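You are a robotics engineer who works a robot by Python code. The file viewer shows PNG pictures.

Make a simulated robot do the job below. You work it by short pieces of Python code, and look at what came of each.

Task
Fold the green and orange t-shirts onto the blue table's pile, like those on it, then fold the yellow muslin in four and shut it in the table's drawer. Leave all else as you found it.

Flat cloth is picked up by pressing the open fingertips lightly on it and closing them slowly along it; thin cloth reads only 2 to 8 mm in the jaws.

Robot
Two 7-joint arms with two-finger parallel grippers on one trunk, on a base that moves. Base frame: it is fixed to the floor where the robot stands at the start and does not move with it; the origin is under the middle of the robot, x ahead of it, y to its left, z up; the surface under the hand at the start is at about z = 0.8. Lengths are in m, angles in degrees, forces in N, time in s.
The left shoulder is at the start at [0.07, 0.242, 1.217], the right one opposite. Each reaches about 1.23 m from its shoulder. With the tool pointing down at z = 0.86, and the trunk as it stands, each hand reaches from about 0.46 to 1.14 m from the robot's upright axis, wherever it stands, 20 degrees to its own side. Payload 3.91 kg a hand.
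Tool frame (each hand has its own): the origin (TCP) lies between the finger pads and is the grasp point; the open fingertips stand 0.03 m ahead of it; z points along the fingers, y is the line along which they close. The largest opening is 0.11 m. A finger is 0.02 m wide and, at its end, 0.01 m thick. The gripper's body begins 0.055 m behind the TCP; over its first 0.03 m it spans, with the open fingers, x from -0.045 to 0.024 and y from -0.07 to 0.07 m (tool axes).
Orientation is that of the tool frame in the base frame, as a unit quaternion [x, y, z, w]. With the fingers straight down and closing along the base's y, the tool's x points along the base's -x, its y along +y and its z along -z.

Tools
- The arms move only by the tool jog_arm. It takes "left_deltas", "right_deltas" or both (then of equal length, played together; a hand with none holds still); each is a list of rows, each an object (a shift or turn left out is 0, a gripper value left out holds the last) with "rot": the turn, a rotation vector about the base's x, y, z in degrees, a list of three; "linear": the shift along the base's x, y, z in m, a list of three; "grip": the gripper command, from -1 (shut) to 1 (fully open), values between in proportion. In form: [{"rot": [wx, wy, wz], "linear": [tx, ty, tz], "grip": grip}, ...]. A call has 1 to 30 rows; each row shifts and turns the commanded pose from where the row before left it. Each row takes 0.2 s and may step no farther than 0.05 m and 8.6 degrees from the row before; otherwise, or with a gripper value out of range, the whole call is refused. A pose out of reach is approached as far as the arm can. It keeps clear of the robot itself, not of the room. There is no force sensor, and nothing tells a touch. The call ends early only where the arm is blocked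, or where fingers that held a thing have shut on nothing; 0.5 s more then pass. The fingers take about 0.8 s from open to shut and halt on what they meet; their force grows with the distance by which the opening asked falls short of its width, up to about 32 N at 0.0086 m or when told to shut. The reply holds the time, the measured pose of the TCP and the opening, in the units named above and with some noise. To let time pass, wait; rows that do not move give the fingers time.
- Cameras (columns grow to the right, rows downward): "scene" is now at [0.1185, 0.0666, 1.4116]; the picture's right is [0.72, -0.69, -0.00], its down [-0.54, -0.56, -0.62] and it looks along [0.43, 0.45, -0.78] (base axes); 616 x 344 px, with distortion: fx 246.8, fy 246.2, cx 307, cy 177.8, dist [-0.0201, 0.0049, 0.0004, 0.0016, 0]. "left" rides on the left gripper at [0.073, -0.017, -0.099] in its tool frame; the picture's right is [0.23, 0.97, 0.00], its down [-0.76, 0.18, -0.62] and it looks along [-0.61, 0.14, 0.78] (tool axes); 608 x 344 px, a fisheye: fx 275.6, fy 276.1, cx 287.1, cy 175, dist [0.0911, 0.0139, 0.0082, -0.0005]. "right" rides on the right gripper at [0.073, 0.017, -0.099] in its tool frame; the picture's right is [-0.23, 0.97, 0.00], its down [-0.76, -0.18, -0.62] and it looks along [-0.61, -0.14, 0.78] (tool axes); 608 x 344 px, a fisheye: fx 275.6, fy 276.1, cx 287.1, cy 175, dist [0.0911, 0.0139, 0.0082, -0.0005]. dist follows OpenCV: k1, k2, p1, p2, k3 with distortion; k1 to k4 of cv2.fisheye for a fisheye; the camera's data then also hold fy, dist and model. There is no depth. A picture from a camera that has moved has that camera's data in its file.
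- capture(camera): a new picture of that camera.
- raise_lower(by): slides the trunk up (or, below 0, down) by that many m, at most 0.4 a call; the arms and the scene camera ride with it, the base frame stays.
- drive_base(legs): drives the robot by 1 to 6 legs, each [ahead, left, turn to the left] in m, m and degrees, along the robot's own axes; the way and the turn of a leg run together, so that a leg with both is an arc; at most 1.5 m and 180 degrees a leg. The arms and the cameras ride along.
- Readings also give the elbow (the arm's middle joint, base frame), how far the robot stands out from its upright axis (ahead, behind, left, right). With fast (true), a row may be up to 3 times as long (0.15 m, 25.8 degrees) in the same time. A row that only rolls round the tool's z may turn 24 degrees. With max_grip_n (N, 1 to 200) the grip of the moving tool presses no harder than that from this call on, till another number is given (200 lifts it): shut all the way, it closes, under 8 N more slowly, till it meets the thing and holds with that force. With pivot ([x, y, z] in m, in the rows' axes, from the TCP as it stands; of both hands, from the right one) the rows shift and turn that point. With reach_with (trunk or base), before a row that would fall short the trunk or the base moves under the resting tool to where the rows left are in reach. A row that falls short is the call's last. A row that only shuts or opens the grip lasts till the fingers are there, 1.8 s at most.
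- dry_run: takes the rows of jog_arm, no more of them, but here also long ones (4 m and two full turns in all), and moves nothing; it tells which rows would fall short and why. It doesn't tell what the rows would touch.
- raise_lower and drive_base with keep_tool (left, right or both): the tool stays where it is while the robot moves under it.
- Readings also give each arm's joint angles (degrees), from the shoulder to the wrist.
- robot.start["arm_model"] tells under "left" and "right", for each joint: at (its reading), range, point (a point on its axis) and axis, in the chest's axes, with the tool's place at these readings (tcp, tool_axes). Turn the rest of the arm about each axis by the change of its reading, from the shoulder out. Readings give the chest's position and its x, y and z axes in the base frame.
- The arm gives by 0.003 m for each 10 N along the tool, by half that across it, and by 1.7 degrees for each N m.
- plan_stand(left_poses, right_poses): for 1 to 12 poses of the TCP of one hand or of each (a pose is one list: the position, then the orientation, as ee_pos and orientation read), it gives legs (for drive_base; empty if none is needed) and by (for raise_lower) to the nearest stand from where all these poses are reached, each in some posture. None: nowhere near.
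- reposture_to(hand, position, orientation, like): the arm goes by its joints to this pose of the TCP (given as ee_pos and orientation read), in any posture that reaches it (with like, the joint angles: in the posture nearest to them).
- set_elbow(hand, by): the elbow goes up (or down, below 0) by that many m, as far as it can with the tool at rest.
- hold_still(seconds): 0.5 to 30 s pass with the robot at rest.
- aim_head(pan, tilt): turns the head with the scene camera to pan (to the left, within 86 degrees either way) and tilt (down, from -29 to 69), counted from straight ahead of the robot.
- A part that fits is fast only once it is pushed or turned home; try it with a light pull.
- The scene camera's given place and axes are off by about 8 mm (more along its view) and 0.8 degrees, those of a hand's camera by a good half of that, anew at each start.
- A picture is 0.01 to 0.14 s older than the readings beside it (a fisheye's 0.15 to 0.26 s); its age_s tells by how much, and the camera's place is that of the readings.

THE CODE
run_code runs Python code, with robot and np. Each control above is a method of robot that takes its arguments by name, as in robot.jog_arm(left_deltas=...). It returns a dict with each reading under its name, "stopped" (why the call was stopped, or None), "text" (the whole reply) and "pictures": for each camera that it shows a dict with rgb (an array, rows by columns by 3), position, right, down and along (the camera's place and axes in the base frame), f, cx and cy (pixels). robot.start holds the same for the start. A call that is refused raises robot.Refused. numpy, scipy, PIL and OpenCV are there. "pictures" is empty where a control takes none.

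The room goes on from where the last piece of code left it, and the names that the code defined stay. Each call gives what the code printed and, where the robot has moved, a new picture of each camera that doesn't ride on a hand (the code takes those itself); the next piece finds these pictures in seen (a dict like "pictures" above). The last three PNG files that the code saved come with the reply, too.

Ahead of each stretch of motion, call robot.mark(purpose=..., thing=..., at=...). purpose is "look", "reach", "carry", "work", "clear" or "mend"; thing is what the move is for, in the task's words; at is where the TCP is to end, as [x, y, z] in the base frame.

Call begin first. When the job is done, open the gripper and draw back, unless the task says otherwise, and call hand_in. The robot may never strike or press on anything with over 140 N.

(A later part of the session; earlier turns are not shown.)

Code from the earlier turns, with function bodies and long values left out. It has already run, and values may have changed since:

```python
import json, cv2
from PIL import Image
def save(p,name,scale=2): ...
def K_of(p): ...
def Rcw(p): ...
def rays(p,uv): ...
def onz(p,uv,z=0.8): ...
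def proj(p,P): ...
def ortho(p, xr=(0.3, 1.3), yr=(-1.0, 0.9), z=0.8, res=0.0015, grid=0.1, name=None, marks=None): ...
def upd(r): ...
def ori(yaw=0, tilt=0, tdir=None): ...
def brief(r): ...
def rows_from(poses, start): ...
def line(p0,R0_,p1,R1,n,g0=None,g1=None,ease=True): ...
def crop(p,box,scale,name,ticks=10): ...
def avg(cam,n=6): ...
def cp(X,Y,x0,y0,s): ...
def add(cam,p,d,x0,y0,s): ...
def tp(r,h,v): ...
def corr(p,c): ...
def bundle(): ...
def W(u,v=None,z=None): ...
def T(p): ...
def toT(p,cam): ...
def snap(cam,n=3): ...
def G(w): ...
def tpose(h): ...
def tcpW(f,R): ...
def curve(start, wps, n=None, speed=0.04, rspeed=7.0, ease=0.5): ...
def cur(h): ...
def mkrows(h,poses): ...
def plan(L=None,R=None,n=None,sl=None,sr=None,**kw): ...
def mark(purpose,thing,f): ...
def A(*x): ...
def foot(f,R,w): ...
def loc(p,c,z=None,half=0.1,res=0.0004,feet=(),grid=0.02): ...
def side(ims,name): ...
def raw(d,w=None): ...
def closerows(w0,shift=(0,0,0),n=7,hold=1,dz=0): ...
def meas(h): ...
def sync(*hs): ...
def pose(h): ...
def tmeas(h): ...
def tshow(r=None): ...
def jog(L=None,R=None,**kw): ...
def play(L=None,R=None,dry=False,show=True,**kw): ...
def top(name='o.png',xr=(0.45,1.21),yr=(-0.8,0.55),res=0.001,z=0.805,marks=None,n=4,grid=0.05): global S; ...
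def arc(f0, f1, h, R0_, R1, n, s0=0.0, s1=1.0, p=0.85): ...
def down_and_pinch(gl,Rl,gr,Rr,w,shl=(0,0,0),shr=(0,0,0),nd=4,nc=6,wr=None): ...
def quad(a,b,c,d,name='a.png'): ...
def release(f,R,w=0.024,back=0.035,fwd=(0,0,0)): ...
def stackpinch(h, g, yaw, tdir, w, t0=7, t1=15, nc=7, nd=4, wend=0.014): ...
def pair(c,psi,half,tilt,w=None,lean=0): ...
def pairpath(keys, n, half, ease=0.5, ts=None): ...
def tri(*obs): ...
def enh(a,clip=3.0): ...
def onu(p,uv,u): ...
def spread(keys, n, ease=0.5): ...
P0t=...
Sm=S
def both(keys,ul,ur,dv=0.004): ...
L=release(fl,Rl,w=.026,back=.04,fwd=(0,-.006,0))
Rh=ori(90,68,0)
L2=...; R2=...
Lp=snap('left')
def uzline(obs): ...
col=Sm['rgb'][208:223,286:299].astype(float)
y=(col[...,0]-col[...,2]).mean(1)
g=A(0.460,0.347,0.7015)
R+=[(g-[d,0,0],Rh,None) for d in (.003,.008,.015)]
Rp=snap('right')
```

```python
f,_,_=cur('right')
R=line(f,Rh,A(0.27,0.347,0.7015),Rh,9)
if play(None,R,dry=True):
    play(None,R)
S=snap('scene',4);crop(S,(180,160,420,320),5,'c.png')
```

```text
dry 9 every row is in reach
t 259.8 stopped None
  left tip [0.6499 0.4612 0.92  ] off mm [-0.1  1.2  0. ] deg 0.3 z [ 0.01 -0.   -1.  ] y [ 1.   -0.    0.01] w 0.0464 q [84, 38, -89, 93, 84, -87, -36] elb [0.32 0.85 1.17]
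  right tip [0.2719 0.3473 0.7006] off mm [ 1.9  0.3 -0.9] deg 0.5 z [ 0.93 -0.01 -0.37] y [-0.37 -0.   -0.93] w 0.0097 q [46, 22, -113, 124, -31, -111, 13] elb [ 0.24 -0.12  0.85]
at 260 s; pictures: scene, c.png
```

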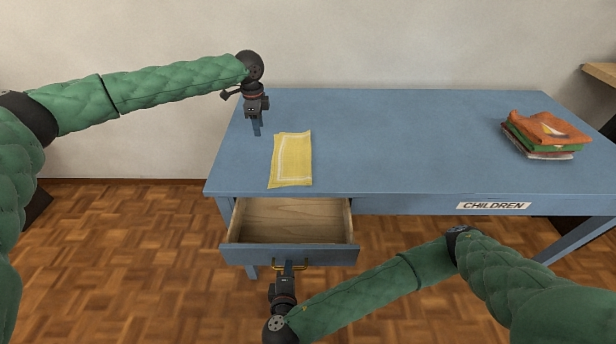

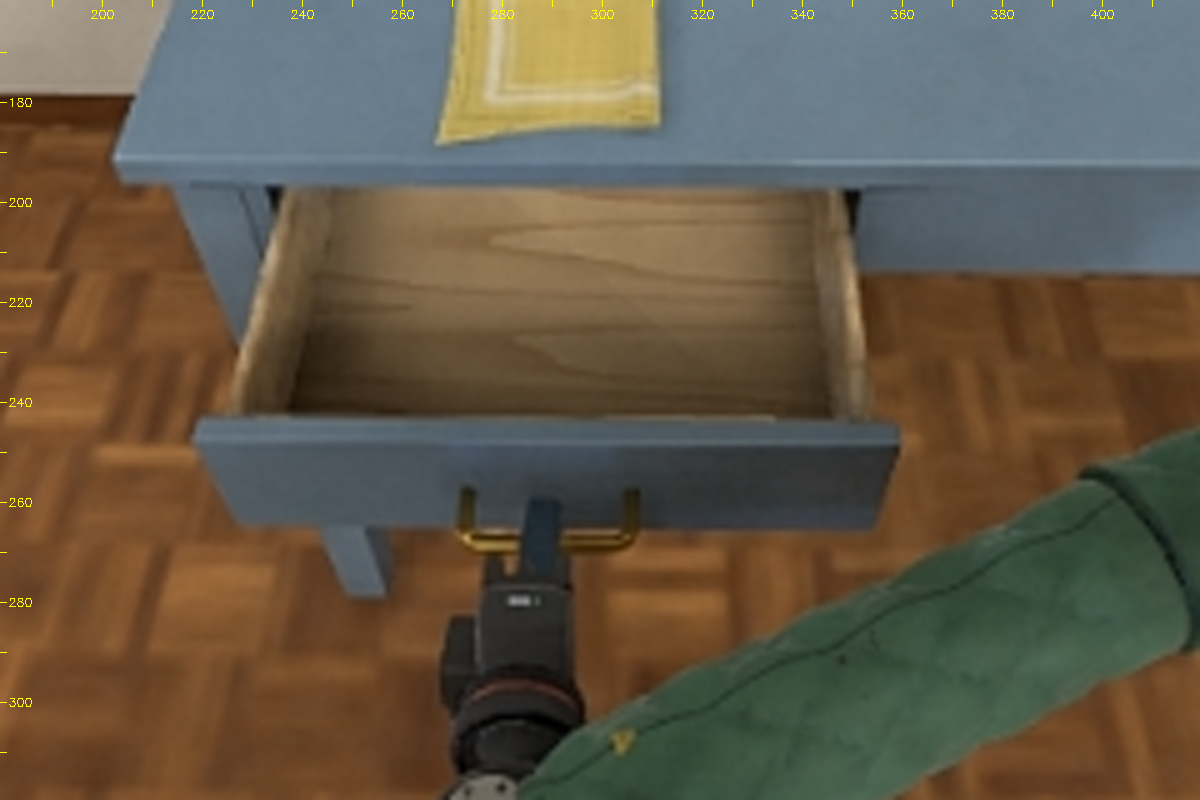

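```python
for tgt in (0.225,0.19,0.16):
    f,_,_=cur('right');n=int(round((f[0]-tgt)/0.012))
    R=line(f,Rh,A(tgt,0.347,0.7015),Rh,n,ease=False)
    if not play(None,R,dry=True): break
    r=play(None,R)
    if r['stopped'] or tmeas('right')[0][0]-tgt>0.004 or r['right_grip_width']<0.008: break
S=snap('scene',4);crop(S,(180,160,420,344),5,'c.png')
Rp=snap('right');save(Rp,'b.png',1.5)
```

```text
dry 4 every row is in reach
t 260.9 stopped None
  left tip [0.65   0.4613 0.9205] off mm [0.  1.3 0.5] deg 0.4 z [ 0.01 -0.   -1.  ] y [ 1.   -0.    0.01] w 0.0464 q [84, 38, -89, 93, 84, -87, -36] elb [0.32 0.84 1.17]
  right tip [0.2268 0.3473 0.7006] off mm [ 1.8  0.3 -0.9] deg 0.5 z [ 0.93 -0.01 -0.37] y [-0.37 -0.   -0.93] w 0.0097 q [38, 23, -110, 126, -39, -111, 7] elb [ 0.19 -0.12  0.81]
dry 3 every row is in reach
t 261.9 stopped None
  left tip [0.65   0.4613 0.9202] off mm [0.  1.3 0.2] deg 0.3 z [ 0.01 -0.   -1.  ] y [ 1.   -0.    0.01] w 0.0464 q [84, 38, -89, 92, 84, -87, -36] elb [0.32 0.84 1.17]
  right tip [0.1913 0.3473 0.7006] off mm [ 1.3  0.3 -0.9] deg 0.5 z [ 0.93 -0.01 -0.37] y [-0.37 -0.   -0.93] w 0.0097 q [32, 24, -108, 127, -45, -111, 3] elb [ 0.14 -0.13  0.78]
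dry 2 every row is in reach
t 262.8 stopped None
  left tip [0.65   0.4614 0.9205] off mm [-0.   1.4  0.5] deg 0.4 z [ 0.01 -0.   -1.  ] y [ 1.   -0.    0.01] w 0.0464 q [84, 38, -89, 92, 84, -87, -36] elb [0.32 0.84 1.17]
  right tip [0.1612 0.3473 0.7006] off mm [ 1.2  0.3 -0.9] deg 0.5 z [ 0.93 -0.01 -0.37] y [-0.37 -0.   -0.93] w 0.0097 q [24, 24, -104, 127, -52, -108, -2] elb [ 0.08 -0.13  0.75]
at 263 s; pictures: scene, c.png, b.png
```

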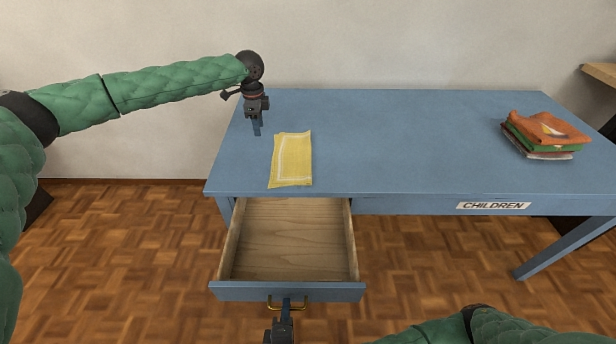

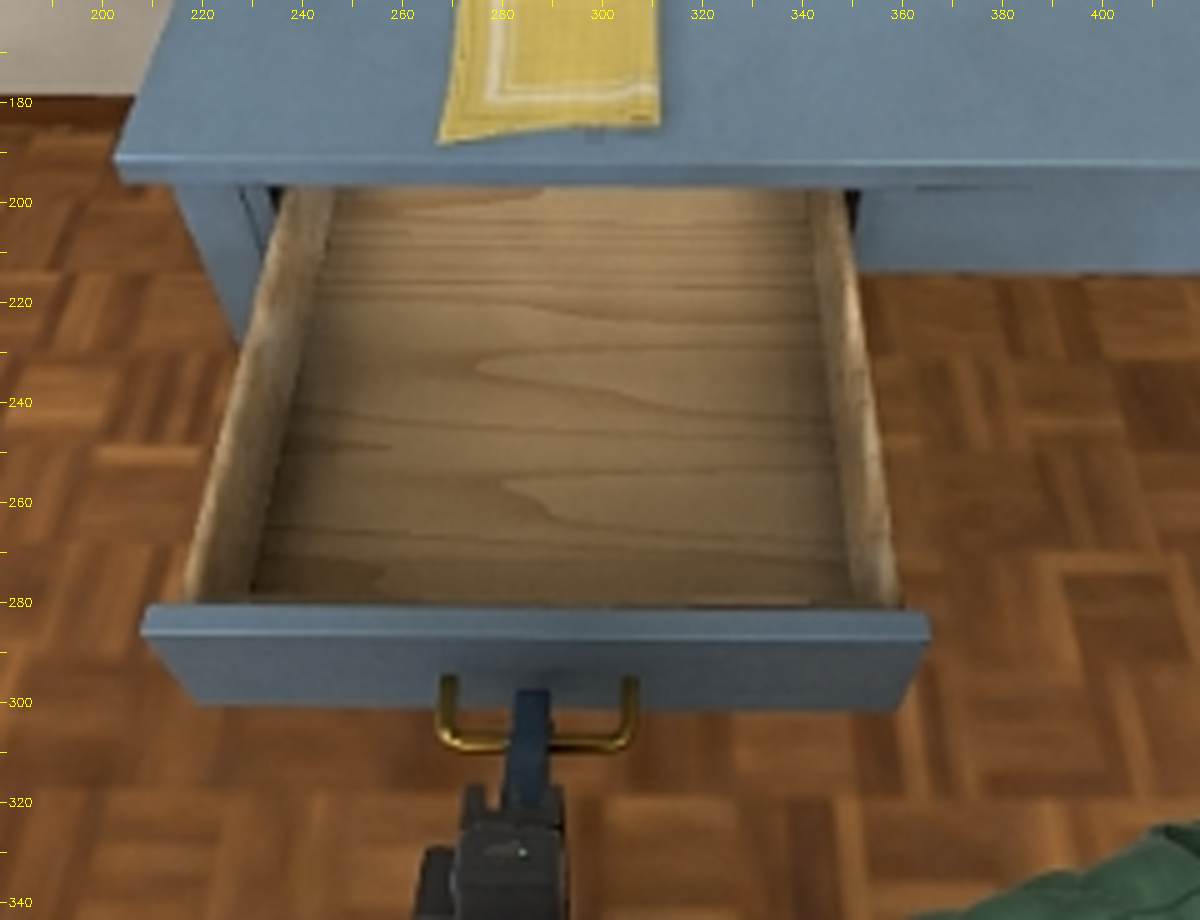

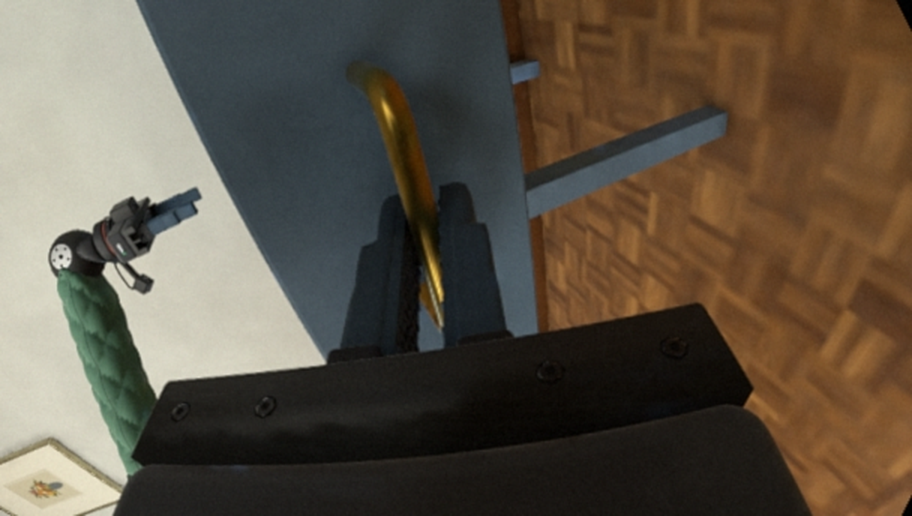

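```python
Sd=S
S1=dict(S);S1['position']=S['position']+[-0.1107,0,0]
print('floor',tri((S1,(277.5,207.5)),(S,(274.5,233))),tri((S1,(282.5,228.5)),(S,(280.5,256))))
print('floor edges',onz(S,[(230.5,277),(246,200),(349,277),(342,200)],0.668).round(3))
print('rim',onz(S,[(219,277),(357.5,277),(290,281),(290,286.5)],0.76).round(3))
f,_,_=cur('right')
R=[(f,Rh,.02),(f,Rh,.034),(f,Rh,.034)]
_,R2=plan(None,[(A(0.13,0.345,0.718),ori(90,62,0),None),(A(0.115,0.33,0.80),ori(90,45,0),None),(A(0.2,0.29,0.93),ori(90,22,0),None),(A(0.33,0.27,0.97),ori(90,8,0),.046)],sr=R[-1])
if play(None,R+R2,dry=True):
    mark('clear',"the table's drawer",R2[-1][0]);play(None,R+R2)
```

```text
floor (array([0.3969, 0.405 , 0.6707]), [0.5, 0.5]) (array([0.3364, 0.3841, 0.6196]), [0.5, 0.5])
floor edges [[0.242 0.527 0.668]
 [0.545 0.532 0.668]
 [0.246 0.162 0.668]
 [0.548 0.155 0.668]]
rim [[0.206 0.53  0.76 ]
 [0.209 0.155 0.76 ]
 [0.197 0.337 0.76 ]
 [0.183 0.336 0.76 ]]
dry 16 right hand would fall short: row 7, 8, 9, 10, 11, 12, 13, 14, 15, 16 (row 7: the arm would meet the robot's body; short by 0.033 m and 6.0 degrees; another posture of the arm reaches the last pose; with reach_with the robot looks for a place from which the rows are in reach)
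at 263 s; pictures: scene
```

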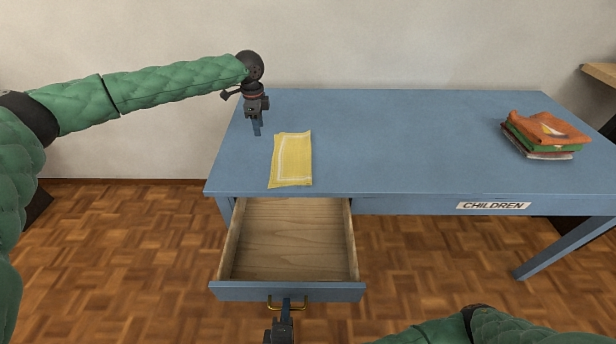

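```python
cands={
'a':[(A(0.134,0.34,0.714),ori(90,64,0),None),(A(0.135,0.28,0.77),ori(90,45,0),None),(A(0.16,0.22,0.84),ori(90,25,0),None),(A(0.3,0.2,0.95),ori(90,8,0),.046)],
'b':[(A(0.134,0.34,0.714),ori(90,60,0),None),(A(0.14,0.32,0.76),ori(90,35,0),None),(A(0.17,0.28,0.83),ori(90,15,0),None),(A(0.32,0.26,0.95),ori(90,0,0),.046)],
'c':[(A(0.134,0.34,0.714),ori(95,64,5),None),(A(0.14,0.28,0.76),ori(110,50,20),None),(A(0.17,0.2,0.84),ori(110,35,20),None),(A(0.32,0.2,0.95),ori(95,10,5),.046)],
}
for k,wp in cands.items():
    _,R2=plan(None,wp,sr=R[-1]);print(k,end=' ');play(None,R+R2,dry=True)
```

```text
a dry 16 right hand would fall short: row 7, 8, 9, 10, 11, 12, 13, 14, 15, 16 (row 7: the arm would meet the robot's body; short by 0.011 m and 2.0 degrees; another posture of the arm reaches the last pose; with reach_with the robot looks for a place from which the rows are in reach)
b dry 18 right hand would fall short: row 8, 9, 10, 11, 12, 13, 14 (row 8: the arm would meet the robot's body; short by 0.007 m and 3.0 degrees; another posture of the arm reaches the last pose; with reach_with the robot looks for a place from which the rows are in reach)
c dry 17 right hand would fall short: row 8, 9, 10, 11, 12, 13, 14, 15, 16 (row 8: joint 4 at its end (1 is at the shoulder); short by 0.019 m and 4.0 degrees; another posture of the arm reaches the last pose; with reach_with the robot looks for a place from which the rows are in reach)
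at 263 s; pictures: scene
```

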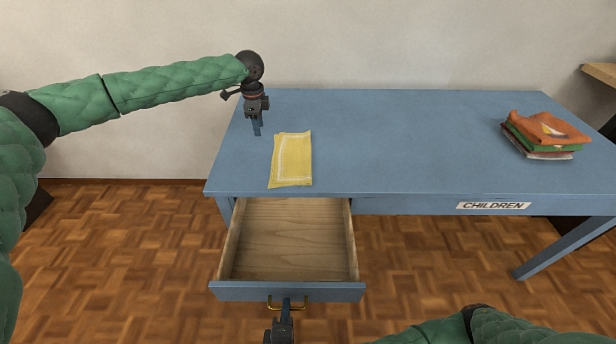

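```python
cands={
'd':[(A(0.137,0.347,0.715),ori(90,60,0),None),(A(0.143,0.35,0.735),ori(90,25,0),None),(A(0.16,0.35,0.795),ori(90,0,0),None),(A(0.25,0.33,0.85),ori(90,0,0),None),(A(0.36,0.30,0.92),ori(90,0,0),.046)],
'e':[(A(0.137,0.347,0.715),ori(90,60,0),None),(A(0.143,0.33,0.735),ori(90,25,0),None),(A(0.16,0.31,0.795),ori(90,0,0),None),(A(0.25,0.30,0.85),ori(90,0,0),None),(A(0.36,0.29,0.92),ori(90,0,0),.046)],
}
for k,wp in cands.items():
    _,R2=plan(None,wp,sr=R[-1]);print(k,end=' ');play(None,R+R2,dry=True)
```

```text
d dry 22 right hand would fall short: row 13, 14, 15, 16, 17, 18, 19, 20, 21, 22 (row 13: the arm would meet the robot's body; short by 0.018 m and 6.0 degrees; another posture of the arm reaches the last pose; with reach_with the robot looks for a place from which the rows are in reach)
e dry 21 right hand would fall short: row 12, 13, 14, 15, 16, 17, 18, 19, 20, 21 (row 12: the arm would meet the robot's body; short by 0.005 m and 2.0 degrees; another posture of the arm reaches the last pose; with reach_with the robot looks for a place from which the rows are in reach)
at 263 s; pictures: scene
```

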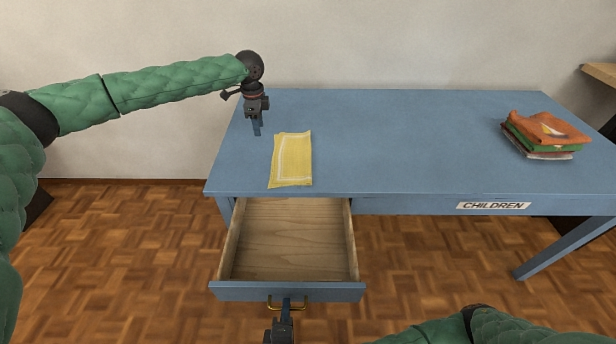

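```python
cands={
'f':[(A(0.137,0.345,0.715),ori(90,60,0),None),(A(0.143,0.30,0.735),ori(90,28,0),None),(A(0.16,0.25,0.795),ori(90,5,0),None),(A(0.25,0.23,0.84),ori(90,0,0),None),(A(0.38,0.25,0.91),ori(90,0,0),.046)],
'g':[(A(0.137,0.345,0.715),ori(90,60,0),None),(A(0.143,0.28,0.735),ori(90,30,0),None),(A(0.16,0.20,0.79),ori(90,10,0),None),(A(0.25,0.18,0.83),ori(90,0,0),None),(A(0.38,0.22,0.91),ori(90,0,0),.046)],
}
for k,wp in cands.items():
    _,R2=plan(None,wp,sr=R[-1]);print(k,end=' ')
    if play(None,R+R2,dry=True):
        mark('clear',"the table's drawer",R2[-1][0]);play(None,R+R2);break
```

```text
f dry 21 right hand would fall short: row 12, 13, 14, 15, 16, 17, 18, 19, 20, 21 (row 12: joint 4, 6 at its end (1 is at the shoulder); short by 0.019 m and 4.0 degrees; another posture of the arm reaches the last pose; with reach_with the robot looks for a place from which the rows are in reach)
g dry 20 right hand would fall short: row 10, 11, 12, 13 (row 10: joint 4 at its end (1 is at the shoulder); short by 0.006 m and 1.0 degrees; another posture of the arm reaches the last pose; with reach_with the robot looks for a place from which the rows are in reach)
at 263 s; pictures: scene
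```

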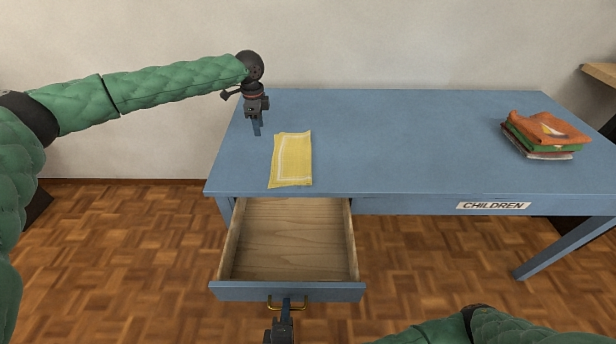

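```python
mark('clear',"the table's drawer",A(0.36,0.29,0.92))
f,_,_=cur('right')
play(None,[(f+[-.002,0,0.001],Rh,.022),(f+[-.004,0,0.002],Rh,.04),(f+[-.008,0,0.004],Rh,.04)],show=False)
r=upd(robot.drive_base(legs=[[-0.10,0,0]]));sync();tshow()
_,R2=plan(None,[(A(0.10,0.335,0.75),ori(90,48,0),None),(A(0.16,0.31,0.82),ori(90,28,0),None),(A(0.36,0.28,0.93),ori(90,8,0),.046)])
if play(None,R2,dry=True): play(None,R2)
```

```text
t 265.5 stopped None
  left tip [0.548  0.4599 0.9195] off mm [0. 0. 0.] deg 0.0 z [ 0. -0. -1.] y [ 1. -0.  0.] w 0.0464 q [84, 37, -89, 92, 84, -87, -36] elb [0.22 0.84 1.17]
  right tip [0.0499 0.3463 0.7054] off mm [0. 0. 0.] deg 0.0 z [ 0.93 -0.01 -0.37] y [-0.37 -0.01 -0.93] w 0.0398 q [19, 25, -99, 128, -56, -105, -5] elb [-0.07 -0.14  0.74]
dry 14 right hand would fall short: row 8, 9, 10, 11, 12, 13, 14 (row 8: the arm would meet the robot's body; short by 0.009 m and 1.0 degrees; another posture of the arm reaches the last pose; with reach_with the robot looks for a place from which the rows are in reach)
at 266 s; pictures: scene
```

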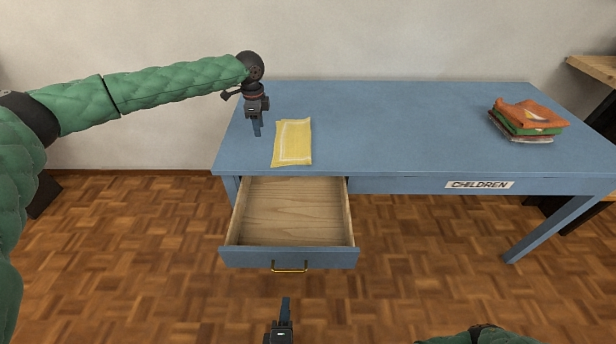

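```python
for wp in ([(A(0.10,0.30,0.75),ori(90,48,0),None),(A(0.16,0.24,0.82),ori(90,28,0),None),(A(0.33,0.21,0.92),ori(90,8,0),.046)],
           [(A(0.10,0.27,0.75),ori(90,48,0),None),(A(0.16,0.18,0.82),ori(90,28,0),None),(A(0.33,0.15,0.92),ori(90,8,0),.046)]):
    _,R2=plan(None,wp)
    if play(None,R2,dry=True):
        play(None,R2);break
```

```text
dry 13 right hand would fall short: row 6 (row 6: joint 4 at its end (1 is at the shoulder); short by 0.008 m and 1.0 degrees; another posture of the arm reaches the last pose; with reach_with the robot looks for a place from which the rows are in reach)
dry 13 right hand would fall short: row 5, 6, 7, 8 (row 5: joint 4 at its end (1 is at the shoulder); short by 0.017 m and 2.0 degrees; another posture of the arm reaches the last pose; with reach_with the robot looks for a place from which the rows are in reach)
at 266 s; pictures: scene
```

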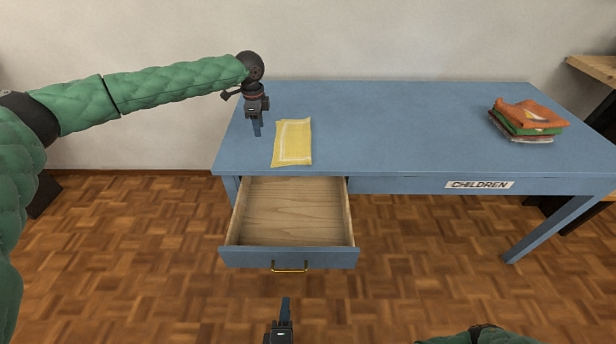

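```python
done=False
for v1,v2,v3 in [(0.30,0.26,0.22),(0.29,0.24,0.20),(0.31,0.28,0.24),(0.28,0.22,0.17)]:
    wp=[(A(0.115,v1,0.745),ori(90,38,0),None),(A(0.165,v2,0.797),ori(90,14,0),None),(A(0.26,v3,0.83),ori(90,6,0),None),(A(0.36,v3,0.90),ori(90,4,0),.046)]
    _,R2=plan(None,wp)
    if play(None,R2,dry=True):
        play(None,R2);done=True;break
```

```text
dry 16 every row is in reach
t 269.8 stopped None
  left tip [0.5478 0.4594 0.9201] off mm [-0.2 -0.5  0.6] deg 0.1 z [ 0.01 -0.   -1.  ] y [ 1.   -0.    0.01] w 0.0464 q [84, 38, -89, 93, 84, -87, -36] elb [0.22 0.84 1.17]
  right tip [0.3595 0.2202 0.9003] off mm [-0.5  0.2  0.3] deg 0.3 z [ 0.07 -0.   -1.  ] y [-1.   -0.   -0.07] w 0.0457 q [63, 38, -70, 120, 68, -102, -14] elb [ 0.18 -0.25  1.03]
at 270 s; pictures: scene
```

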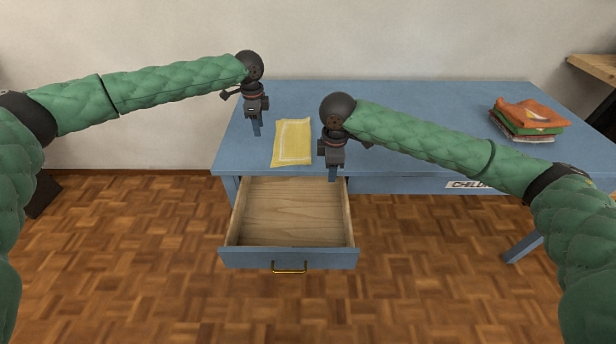

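```python
for lean in (3,4,5,7):
    (gL,RL,_),(gR,RR,_)=pair(A(0.651,0.349,.84),0,0.055,0,lean=lean)
    L,R=plan([(gL+[-.01,.02,.03],RL,.052),(gL,RL,None)],[(gR+[-.06,-.04,.05],RR,.052),(gR,RR,None)])
    print(lean,RL.apply([0,0,1]).round(2))
    if play(L,R,dry=True): break
mark('reach','yellow muslin',gL);play(L,R)
Lp=snap('left');Rp=snap('right');side([Lp['rgb'],Rp['rgb']],'a.png')
side([loc(p,(0.65,.35),z=.803,feet=[foot(gL,RL,.052),foot(gR,RR,.052)],res=.00055,half=.18,grid=.02) for p in (Lp,Rp)],'b.png')
```

```text
3 [ 0.   -0.05 -1.  ]
dry 10 every row is in reach
t 272.4 stopped None
  left tip [0.651  0.4037 0.841 ] off mm [-0.  -0.3  1. ] deg 0.4 z [ 0.   -0.05 -1.  ] y [ 1. -0.  0.] w 0.0524 q [80, 26, -89, 72, 84, -81, -45] elb [0.26 0.74 1.13]
  right tip [0.6498 0.2936 0.8404] off mm [-1.2 -0.4  0.4] deg 0.2 z [-0.    0.05 -1.  ] y [-1. -0.  0.] w 0.0517 q [70, 17, -70, 68, 68, -92, -42] elb [ 0.28 -0.06  1.05]
at 272 s; pictures: scene, a.png, b.png
```

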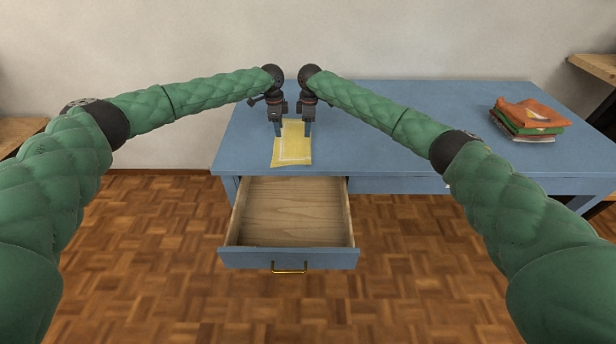

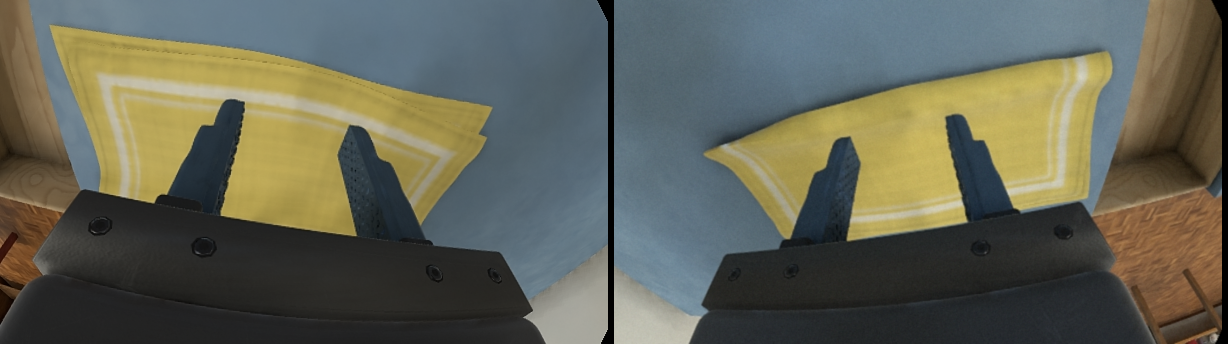

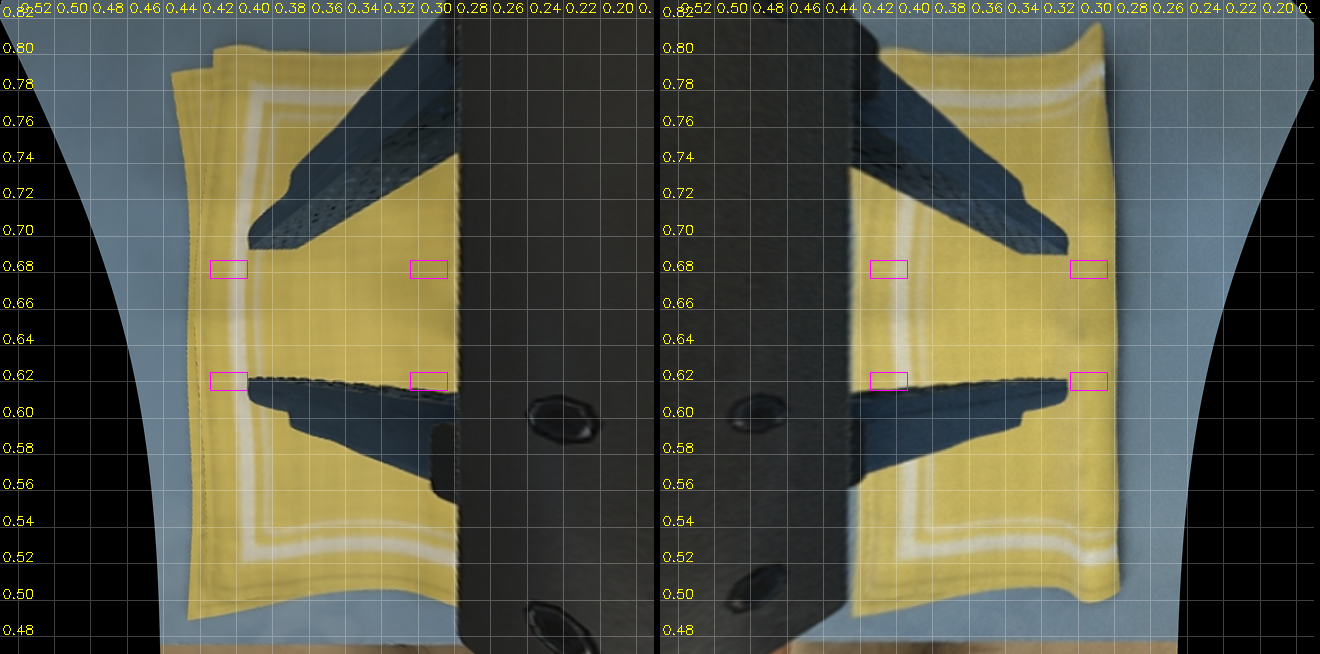

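```python
L,R=down_and_pinch(A(0.648,0.406,.8006),RL,A(0.652,0.296,.8003),RR,0.056,nd=4,nc=11)
if play(L,R,dry=True):
    mark('work','yellow muslin',L[-1][0]);play(L,R)
Lp=snap('left');Rp=snap('right');Image.fromarray(cv2.resize(np.vstack([Lp['rgb'][:250],Rp['rgb'][:250]]),None,fx=2,fy=2,interpolation=cv2.INTER_CUBIC)).save('a.png')
```

```text
dry 18 every row is in reach
t 283.6 stopped None
  left tip [0.6481 0.4049 0.8028] off mm [ 0.1 -1.1  2.2] deg 0.3 z [ 0.   -0.05 -1.  ] y [ 1. -0.  0.] w 0.01 q [78, 25, -90, 70, 83, -79, -45] elb [0.26 0.74 1.11]
  right tip [0.6512 0.297  0.802 ] off mm [-0.8  1.   1.7] deg 0.1 z [ 0.    0.05 -1.  ] y [-1. -0. -0.] w 0.0065 q [68, 16, -71, 66, 67, -89, -43] elb [ 0.27 -0.06  1.03]
at 284 s; pictures: scene, a.png
```

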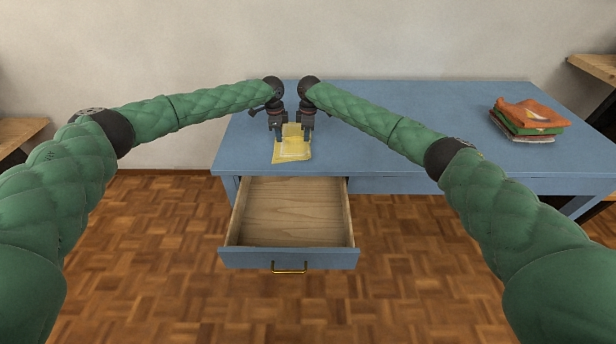

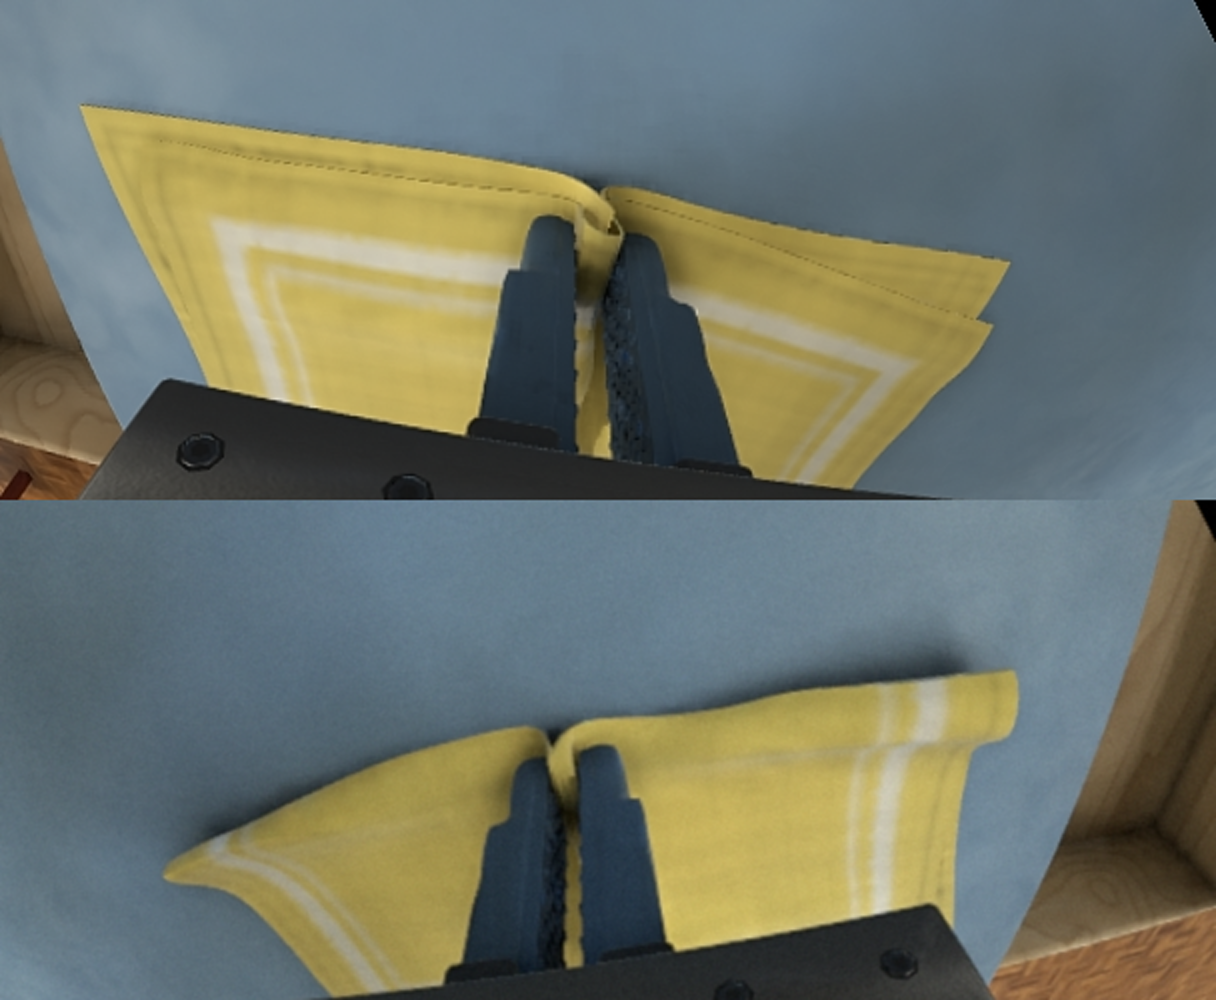

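```python
L,R=plan([(A(0.648,0.406,.87),RL,None),(A(0.635,0.406,.965),RL,None)],[(A(0.652,0.296,.87),RR,None),(A(0.639,0.296,.965),RR,None)],n=9)
if play(L,R,dry=True):
    play(L,R)
S=snap('scene',3);S=snap('scene',8);crop(S,(245,60,345,170),9,'c.png')
Lp=snap('left');Rp=snap('right');side([cv2.resize(p['rgb'][:200,180:400],None,fx=3,fy=3,interpolation=cv2.INTER_CUBIC) for p in (Lp,Rp)],'a.png')
```

```text
dry 9 every row is in reach
t 285.8 stopped None
  left tip [0.6348 0.405  0.9666] off mm [-0.2 -1.   1.6] deg 0.3 z [ 0.   -0.05 -1.  ] y [ 1. -0.  0.] w 0.0072 q [86, 28, -86, 77, 88, -88, -42] elb [0.26 0.77 1.19]
  right tip [0.6377 0.2962 0.9657] off mm [-1.3  0.2  0.7] deg 0.1 z [ 0.    0.05 -1.  ] y [-1. -0. -0.] w 0.0029 q [75, 18, -68, 73, 73, -100, -39] elb [ 0.29 -0.08  1.1 ]
at 287 s; pictures: scene, c.png, a.png
```

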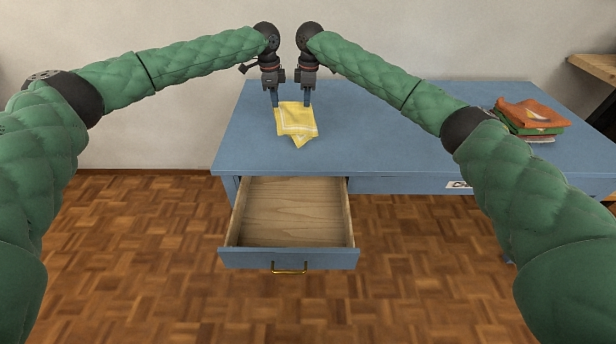

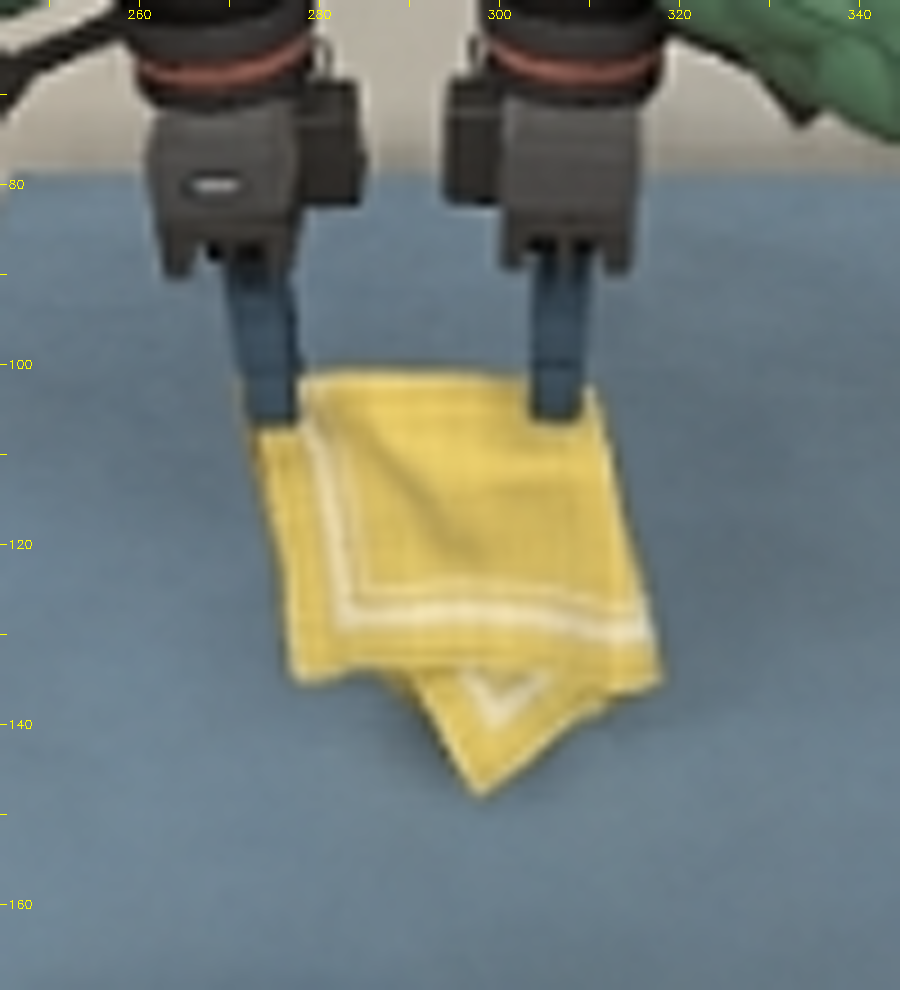

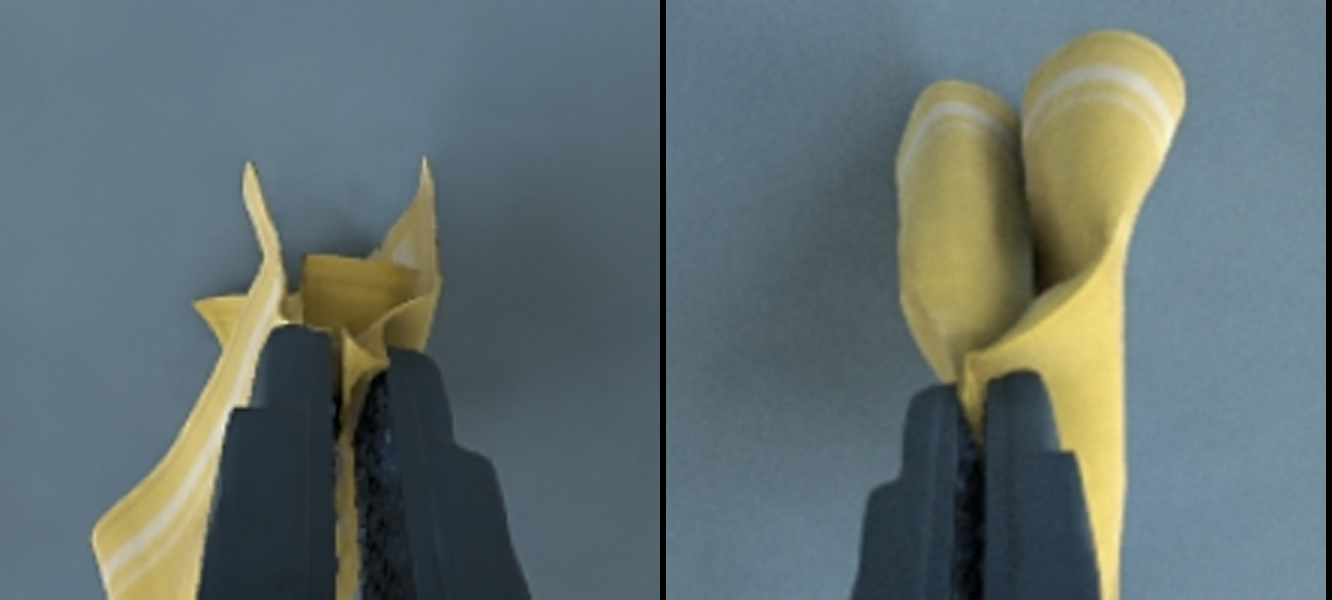

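```python
fl,Rl,_=cur('left');fr,Rr,_=cur('right')
L=[(fl,Rl,None)]*3;R=[(fr,Rr,.018),(fr,Rr,.036),(fr+[0,-.004,.004],Rr,.04)]
L2,R2=plan([(fl+[0,0.01,0.05],ori(-88),None),(A(0.61,0.41,1.10),ori(-45,5,-90),None),(A(0.585,0.40,1.16),ori(20,20,-90),None),(A(0.57,0.38,1.18),ori(90,60,-90),None)],
           [(fr+[0,-0.04,0.045],Rr,None),(A(0.60,0.15,1.04),ori(90,35,90),None),(A(0.57,0.14,1.03),ori(90,75,90),.07)],sl=L[-1],sr=R[-1],n=27,rspeed=8,ease=0.15)
if play(L+L2,R+R2,dry=True):
    mark('mend','yellow muslin',L2[-1][0]);play(L+L2,R+R2)
    S=snap('scene',3);S=snap('scene',8);crop(S,(215,10,365,170),6,'c.png')
    Rp=snap('right',5);save(np.ascontiguousarray(Rp['rgb'][::-1,::-1]),'b.png',2)
```

```text
Traceback (most recent call last):
  File "code88", line 4, in <module>
    L2,R2=plan([(fl+[0,0.01,0.05],ori(-88),None),(A(0.61,0.41,1.10),ori(-45,5,-90),None),(A(0.585,0.40,1.16),ori(20,20,-90),None),(A(0.57,0.38,1.18),ori(90,60,-90),None)],
          ~~~~^^^^^^^^^^^^^^^^^^^^^^^^^^^^^^^^^^^^^^^^^^^^^^^^^^^^^^^^^^^^^^^^^^^^^^^^^^^^^^^^^^^^^^^^^^^^^^^^^^^^^^^^^^^^^^^^^^^^^^^^^^^^^^^^^^^^^^^^^^^^^^^^^^^^^^^^^^^^^
  File "code7", line 59, in plan
    return (curve(sl,L,n,**kw) if L else None),(curve(sr,R,n,**kw) if R else None)
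            ~~~~~^^^^^^^^^^^^^
  File "code7", line 26, in curve
    wv=np.interp(s,t,ws)
TypeError: Cannot cast array data from dtype('O') to dtype('float64') according to the rule 'safe'
at 287 s; pictures: none, as the robot has not moved
```

```python
L2,R2=plan([(fl+[0,0.01,0.05],ori(-88),None),(A(0.61,0.41,1.10),ori(-45,5,-90),None),(A(0.585,0.40,1.16),ori(20,20,-90),None),(A(0.57,0.38,1.18),ori(90,60,-90),None)],
           [(fr+[0,-0.04,0.045],Rr,None),(A(0.60,0.15,1.04),ori(90,35,90),None),(A(0.57,0.14,1.03),ori(90,75,90),.07)],sl=(fl,Rl,0),sr=R[-1],n=27,rspeed=8,ease=0.15)
if play(L+L2,R+R2,dry=True):
    mark('mend','yellow muslin',L2[-1][0]);play(L+L2,R+R2)
    S=snap('scene',3);S=snap('scene',8);crop(S,(215,10,365,170),6,'c.png')
    Rp=snap('right',5);save(np.ascontiguousarray(Rp['rgb'][::-1,::-1]),'b.png',2)
```

```text
dry 30 every row is in reach
t 294.6 stopped None
  left tip [0.5684 0.3799 1.181 ] off mm [-1.6 -0.1  1. ] deg 0.2 z [-0.   -0.87 -0.5 ] y [-1.  0.  0.] w 0.0073 q [83, 43, -70, 90, 128, -62, 128] elb [0.18 0.89 1.18]
  right tip [0.5692 0.1399 1.0308] off mm [-0.8 -0.1  0.8] deg 0.1 z [ 0.    0.97 -0.26] y [-1.  0. -0.] w 0.0699 q [45, 36, -30, 88, 116, -74, -61] elb [ 0.12 -0.25  0.93]
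at 297 s; pictures: scene, c.png, b.png
```

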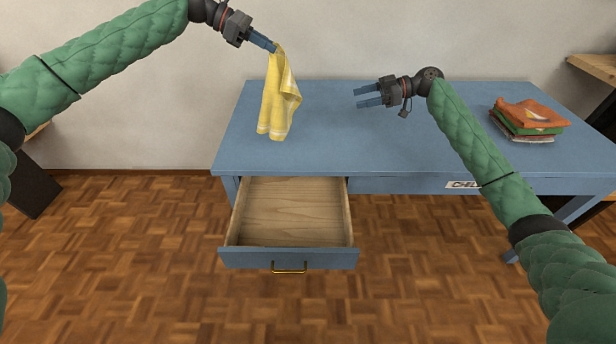

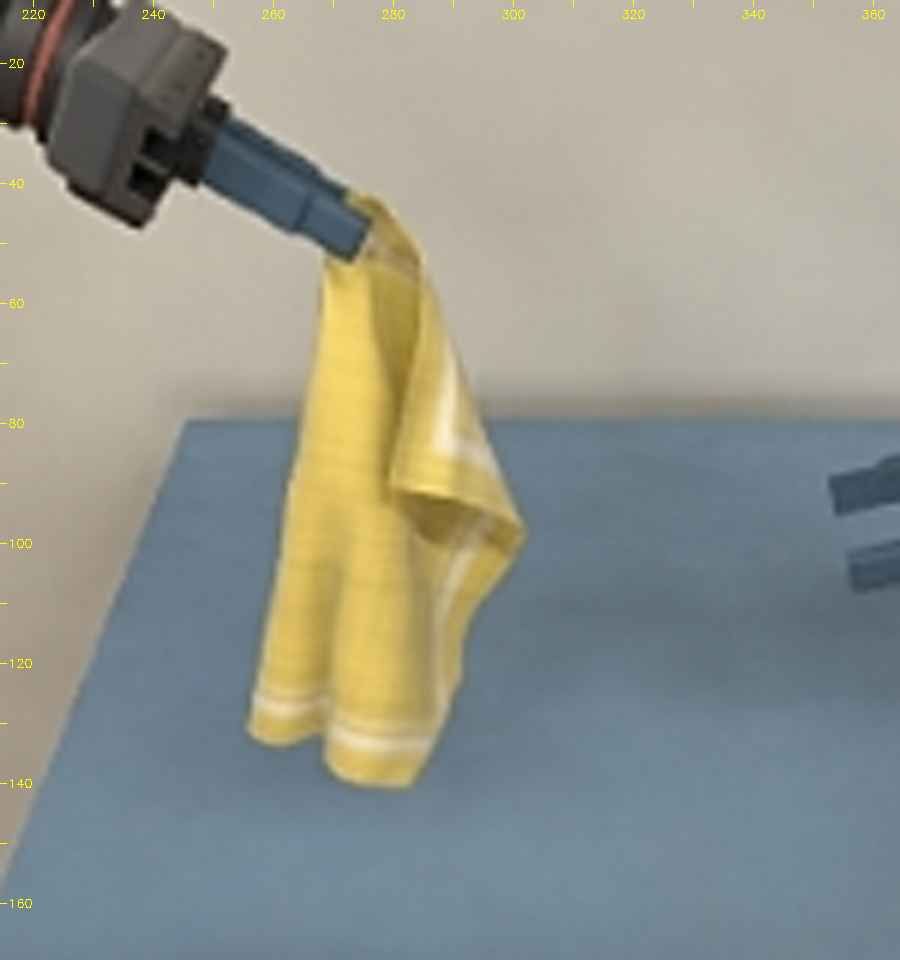

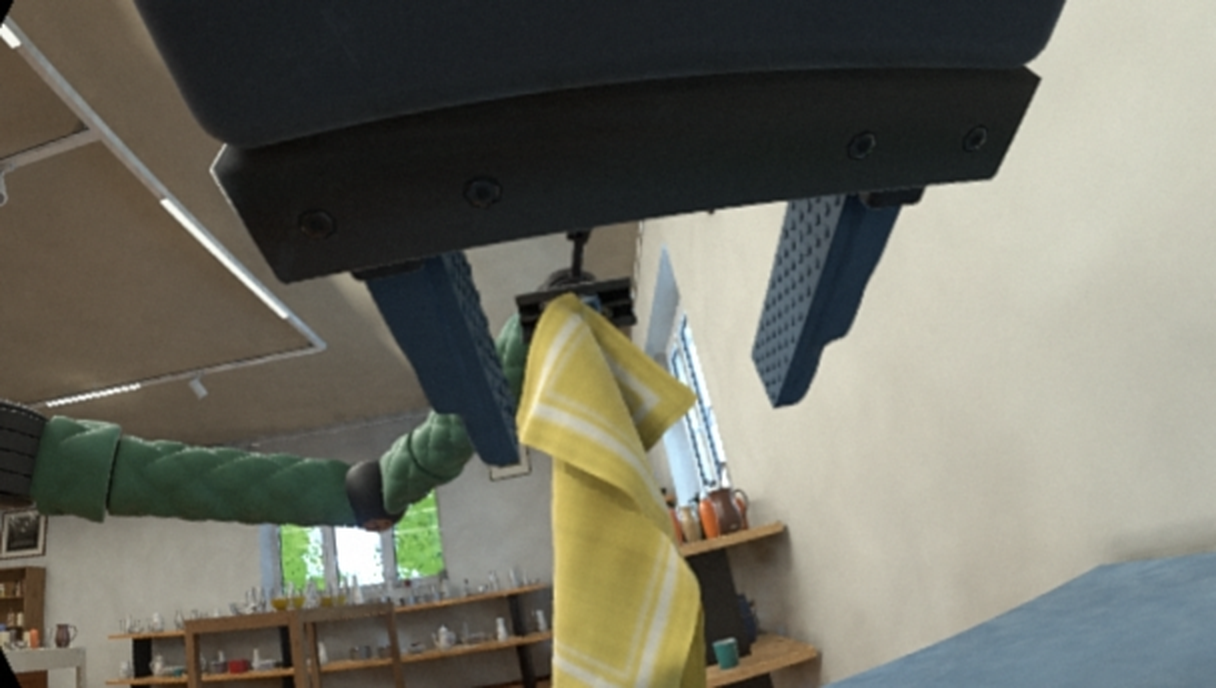

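```python
L,R=plan([(A(0.57,0.38,1.31),ori(90,60,-90),None)],[(A(0.56,0.22,0.99),ori(90,80,90),.07)],n=7)
if play(L,R,dry=True):
    mark('mend','yellow muslin',R[-1][0]);play(L,R)
    S=snap('scene',3);S=snap('scene',8);crop(S,(225,10,345,130),8,'c.png')
    Rp=snap('right',6);crop(Rp,(200,20,400,240),4.5,'b.png')
```

```text
dry 7 every row is in reach
t 299.9 stopped None
  left tip [0.5687 0.3802 1.3105] off mm [-1.3  0.2  0.5] deg 0.4 z [-0.01 -0.87 -0.5 ] y [-1.  0.  0.] w 0.0073 q [91, 41, -69, 86, 131, -68, 134] elb [0.2  0.87 1.24]
  right tip [0.5595 0.2195 0.99  ] off mm [-0.5 -0.5  0. ] deg 0.4 z [-0.    0.98 -0.18] y [-1.   -0.    0.01] w 0.0699 q [42, 30, -31, 89, 115, -68, -63] elb [ 0.12 -0.2   0.88]
at 301 s; pictures: scene, c.png, b.png
```

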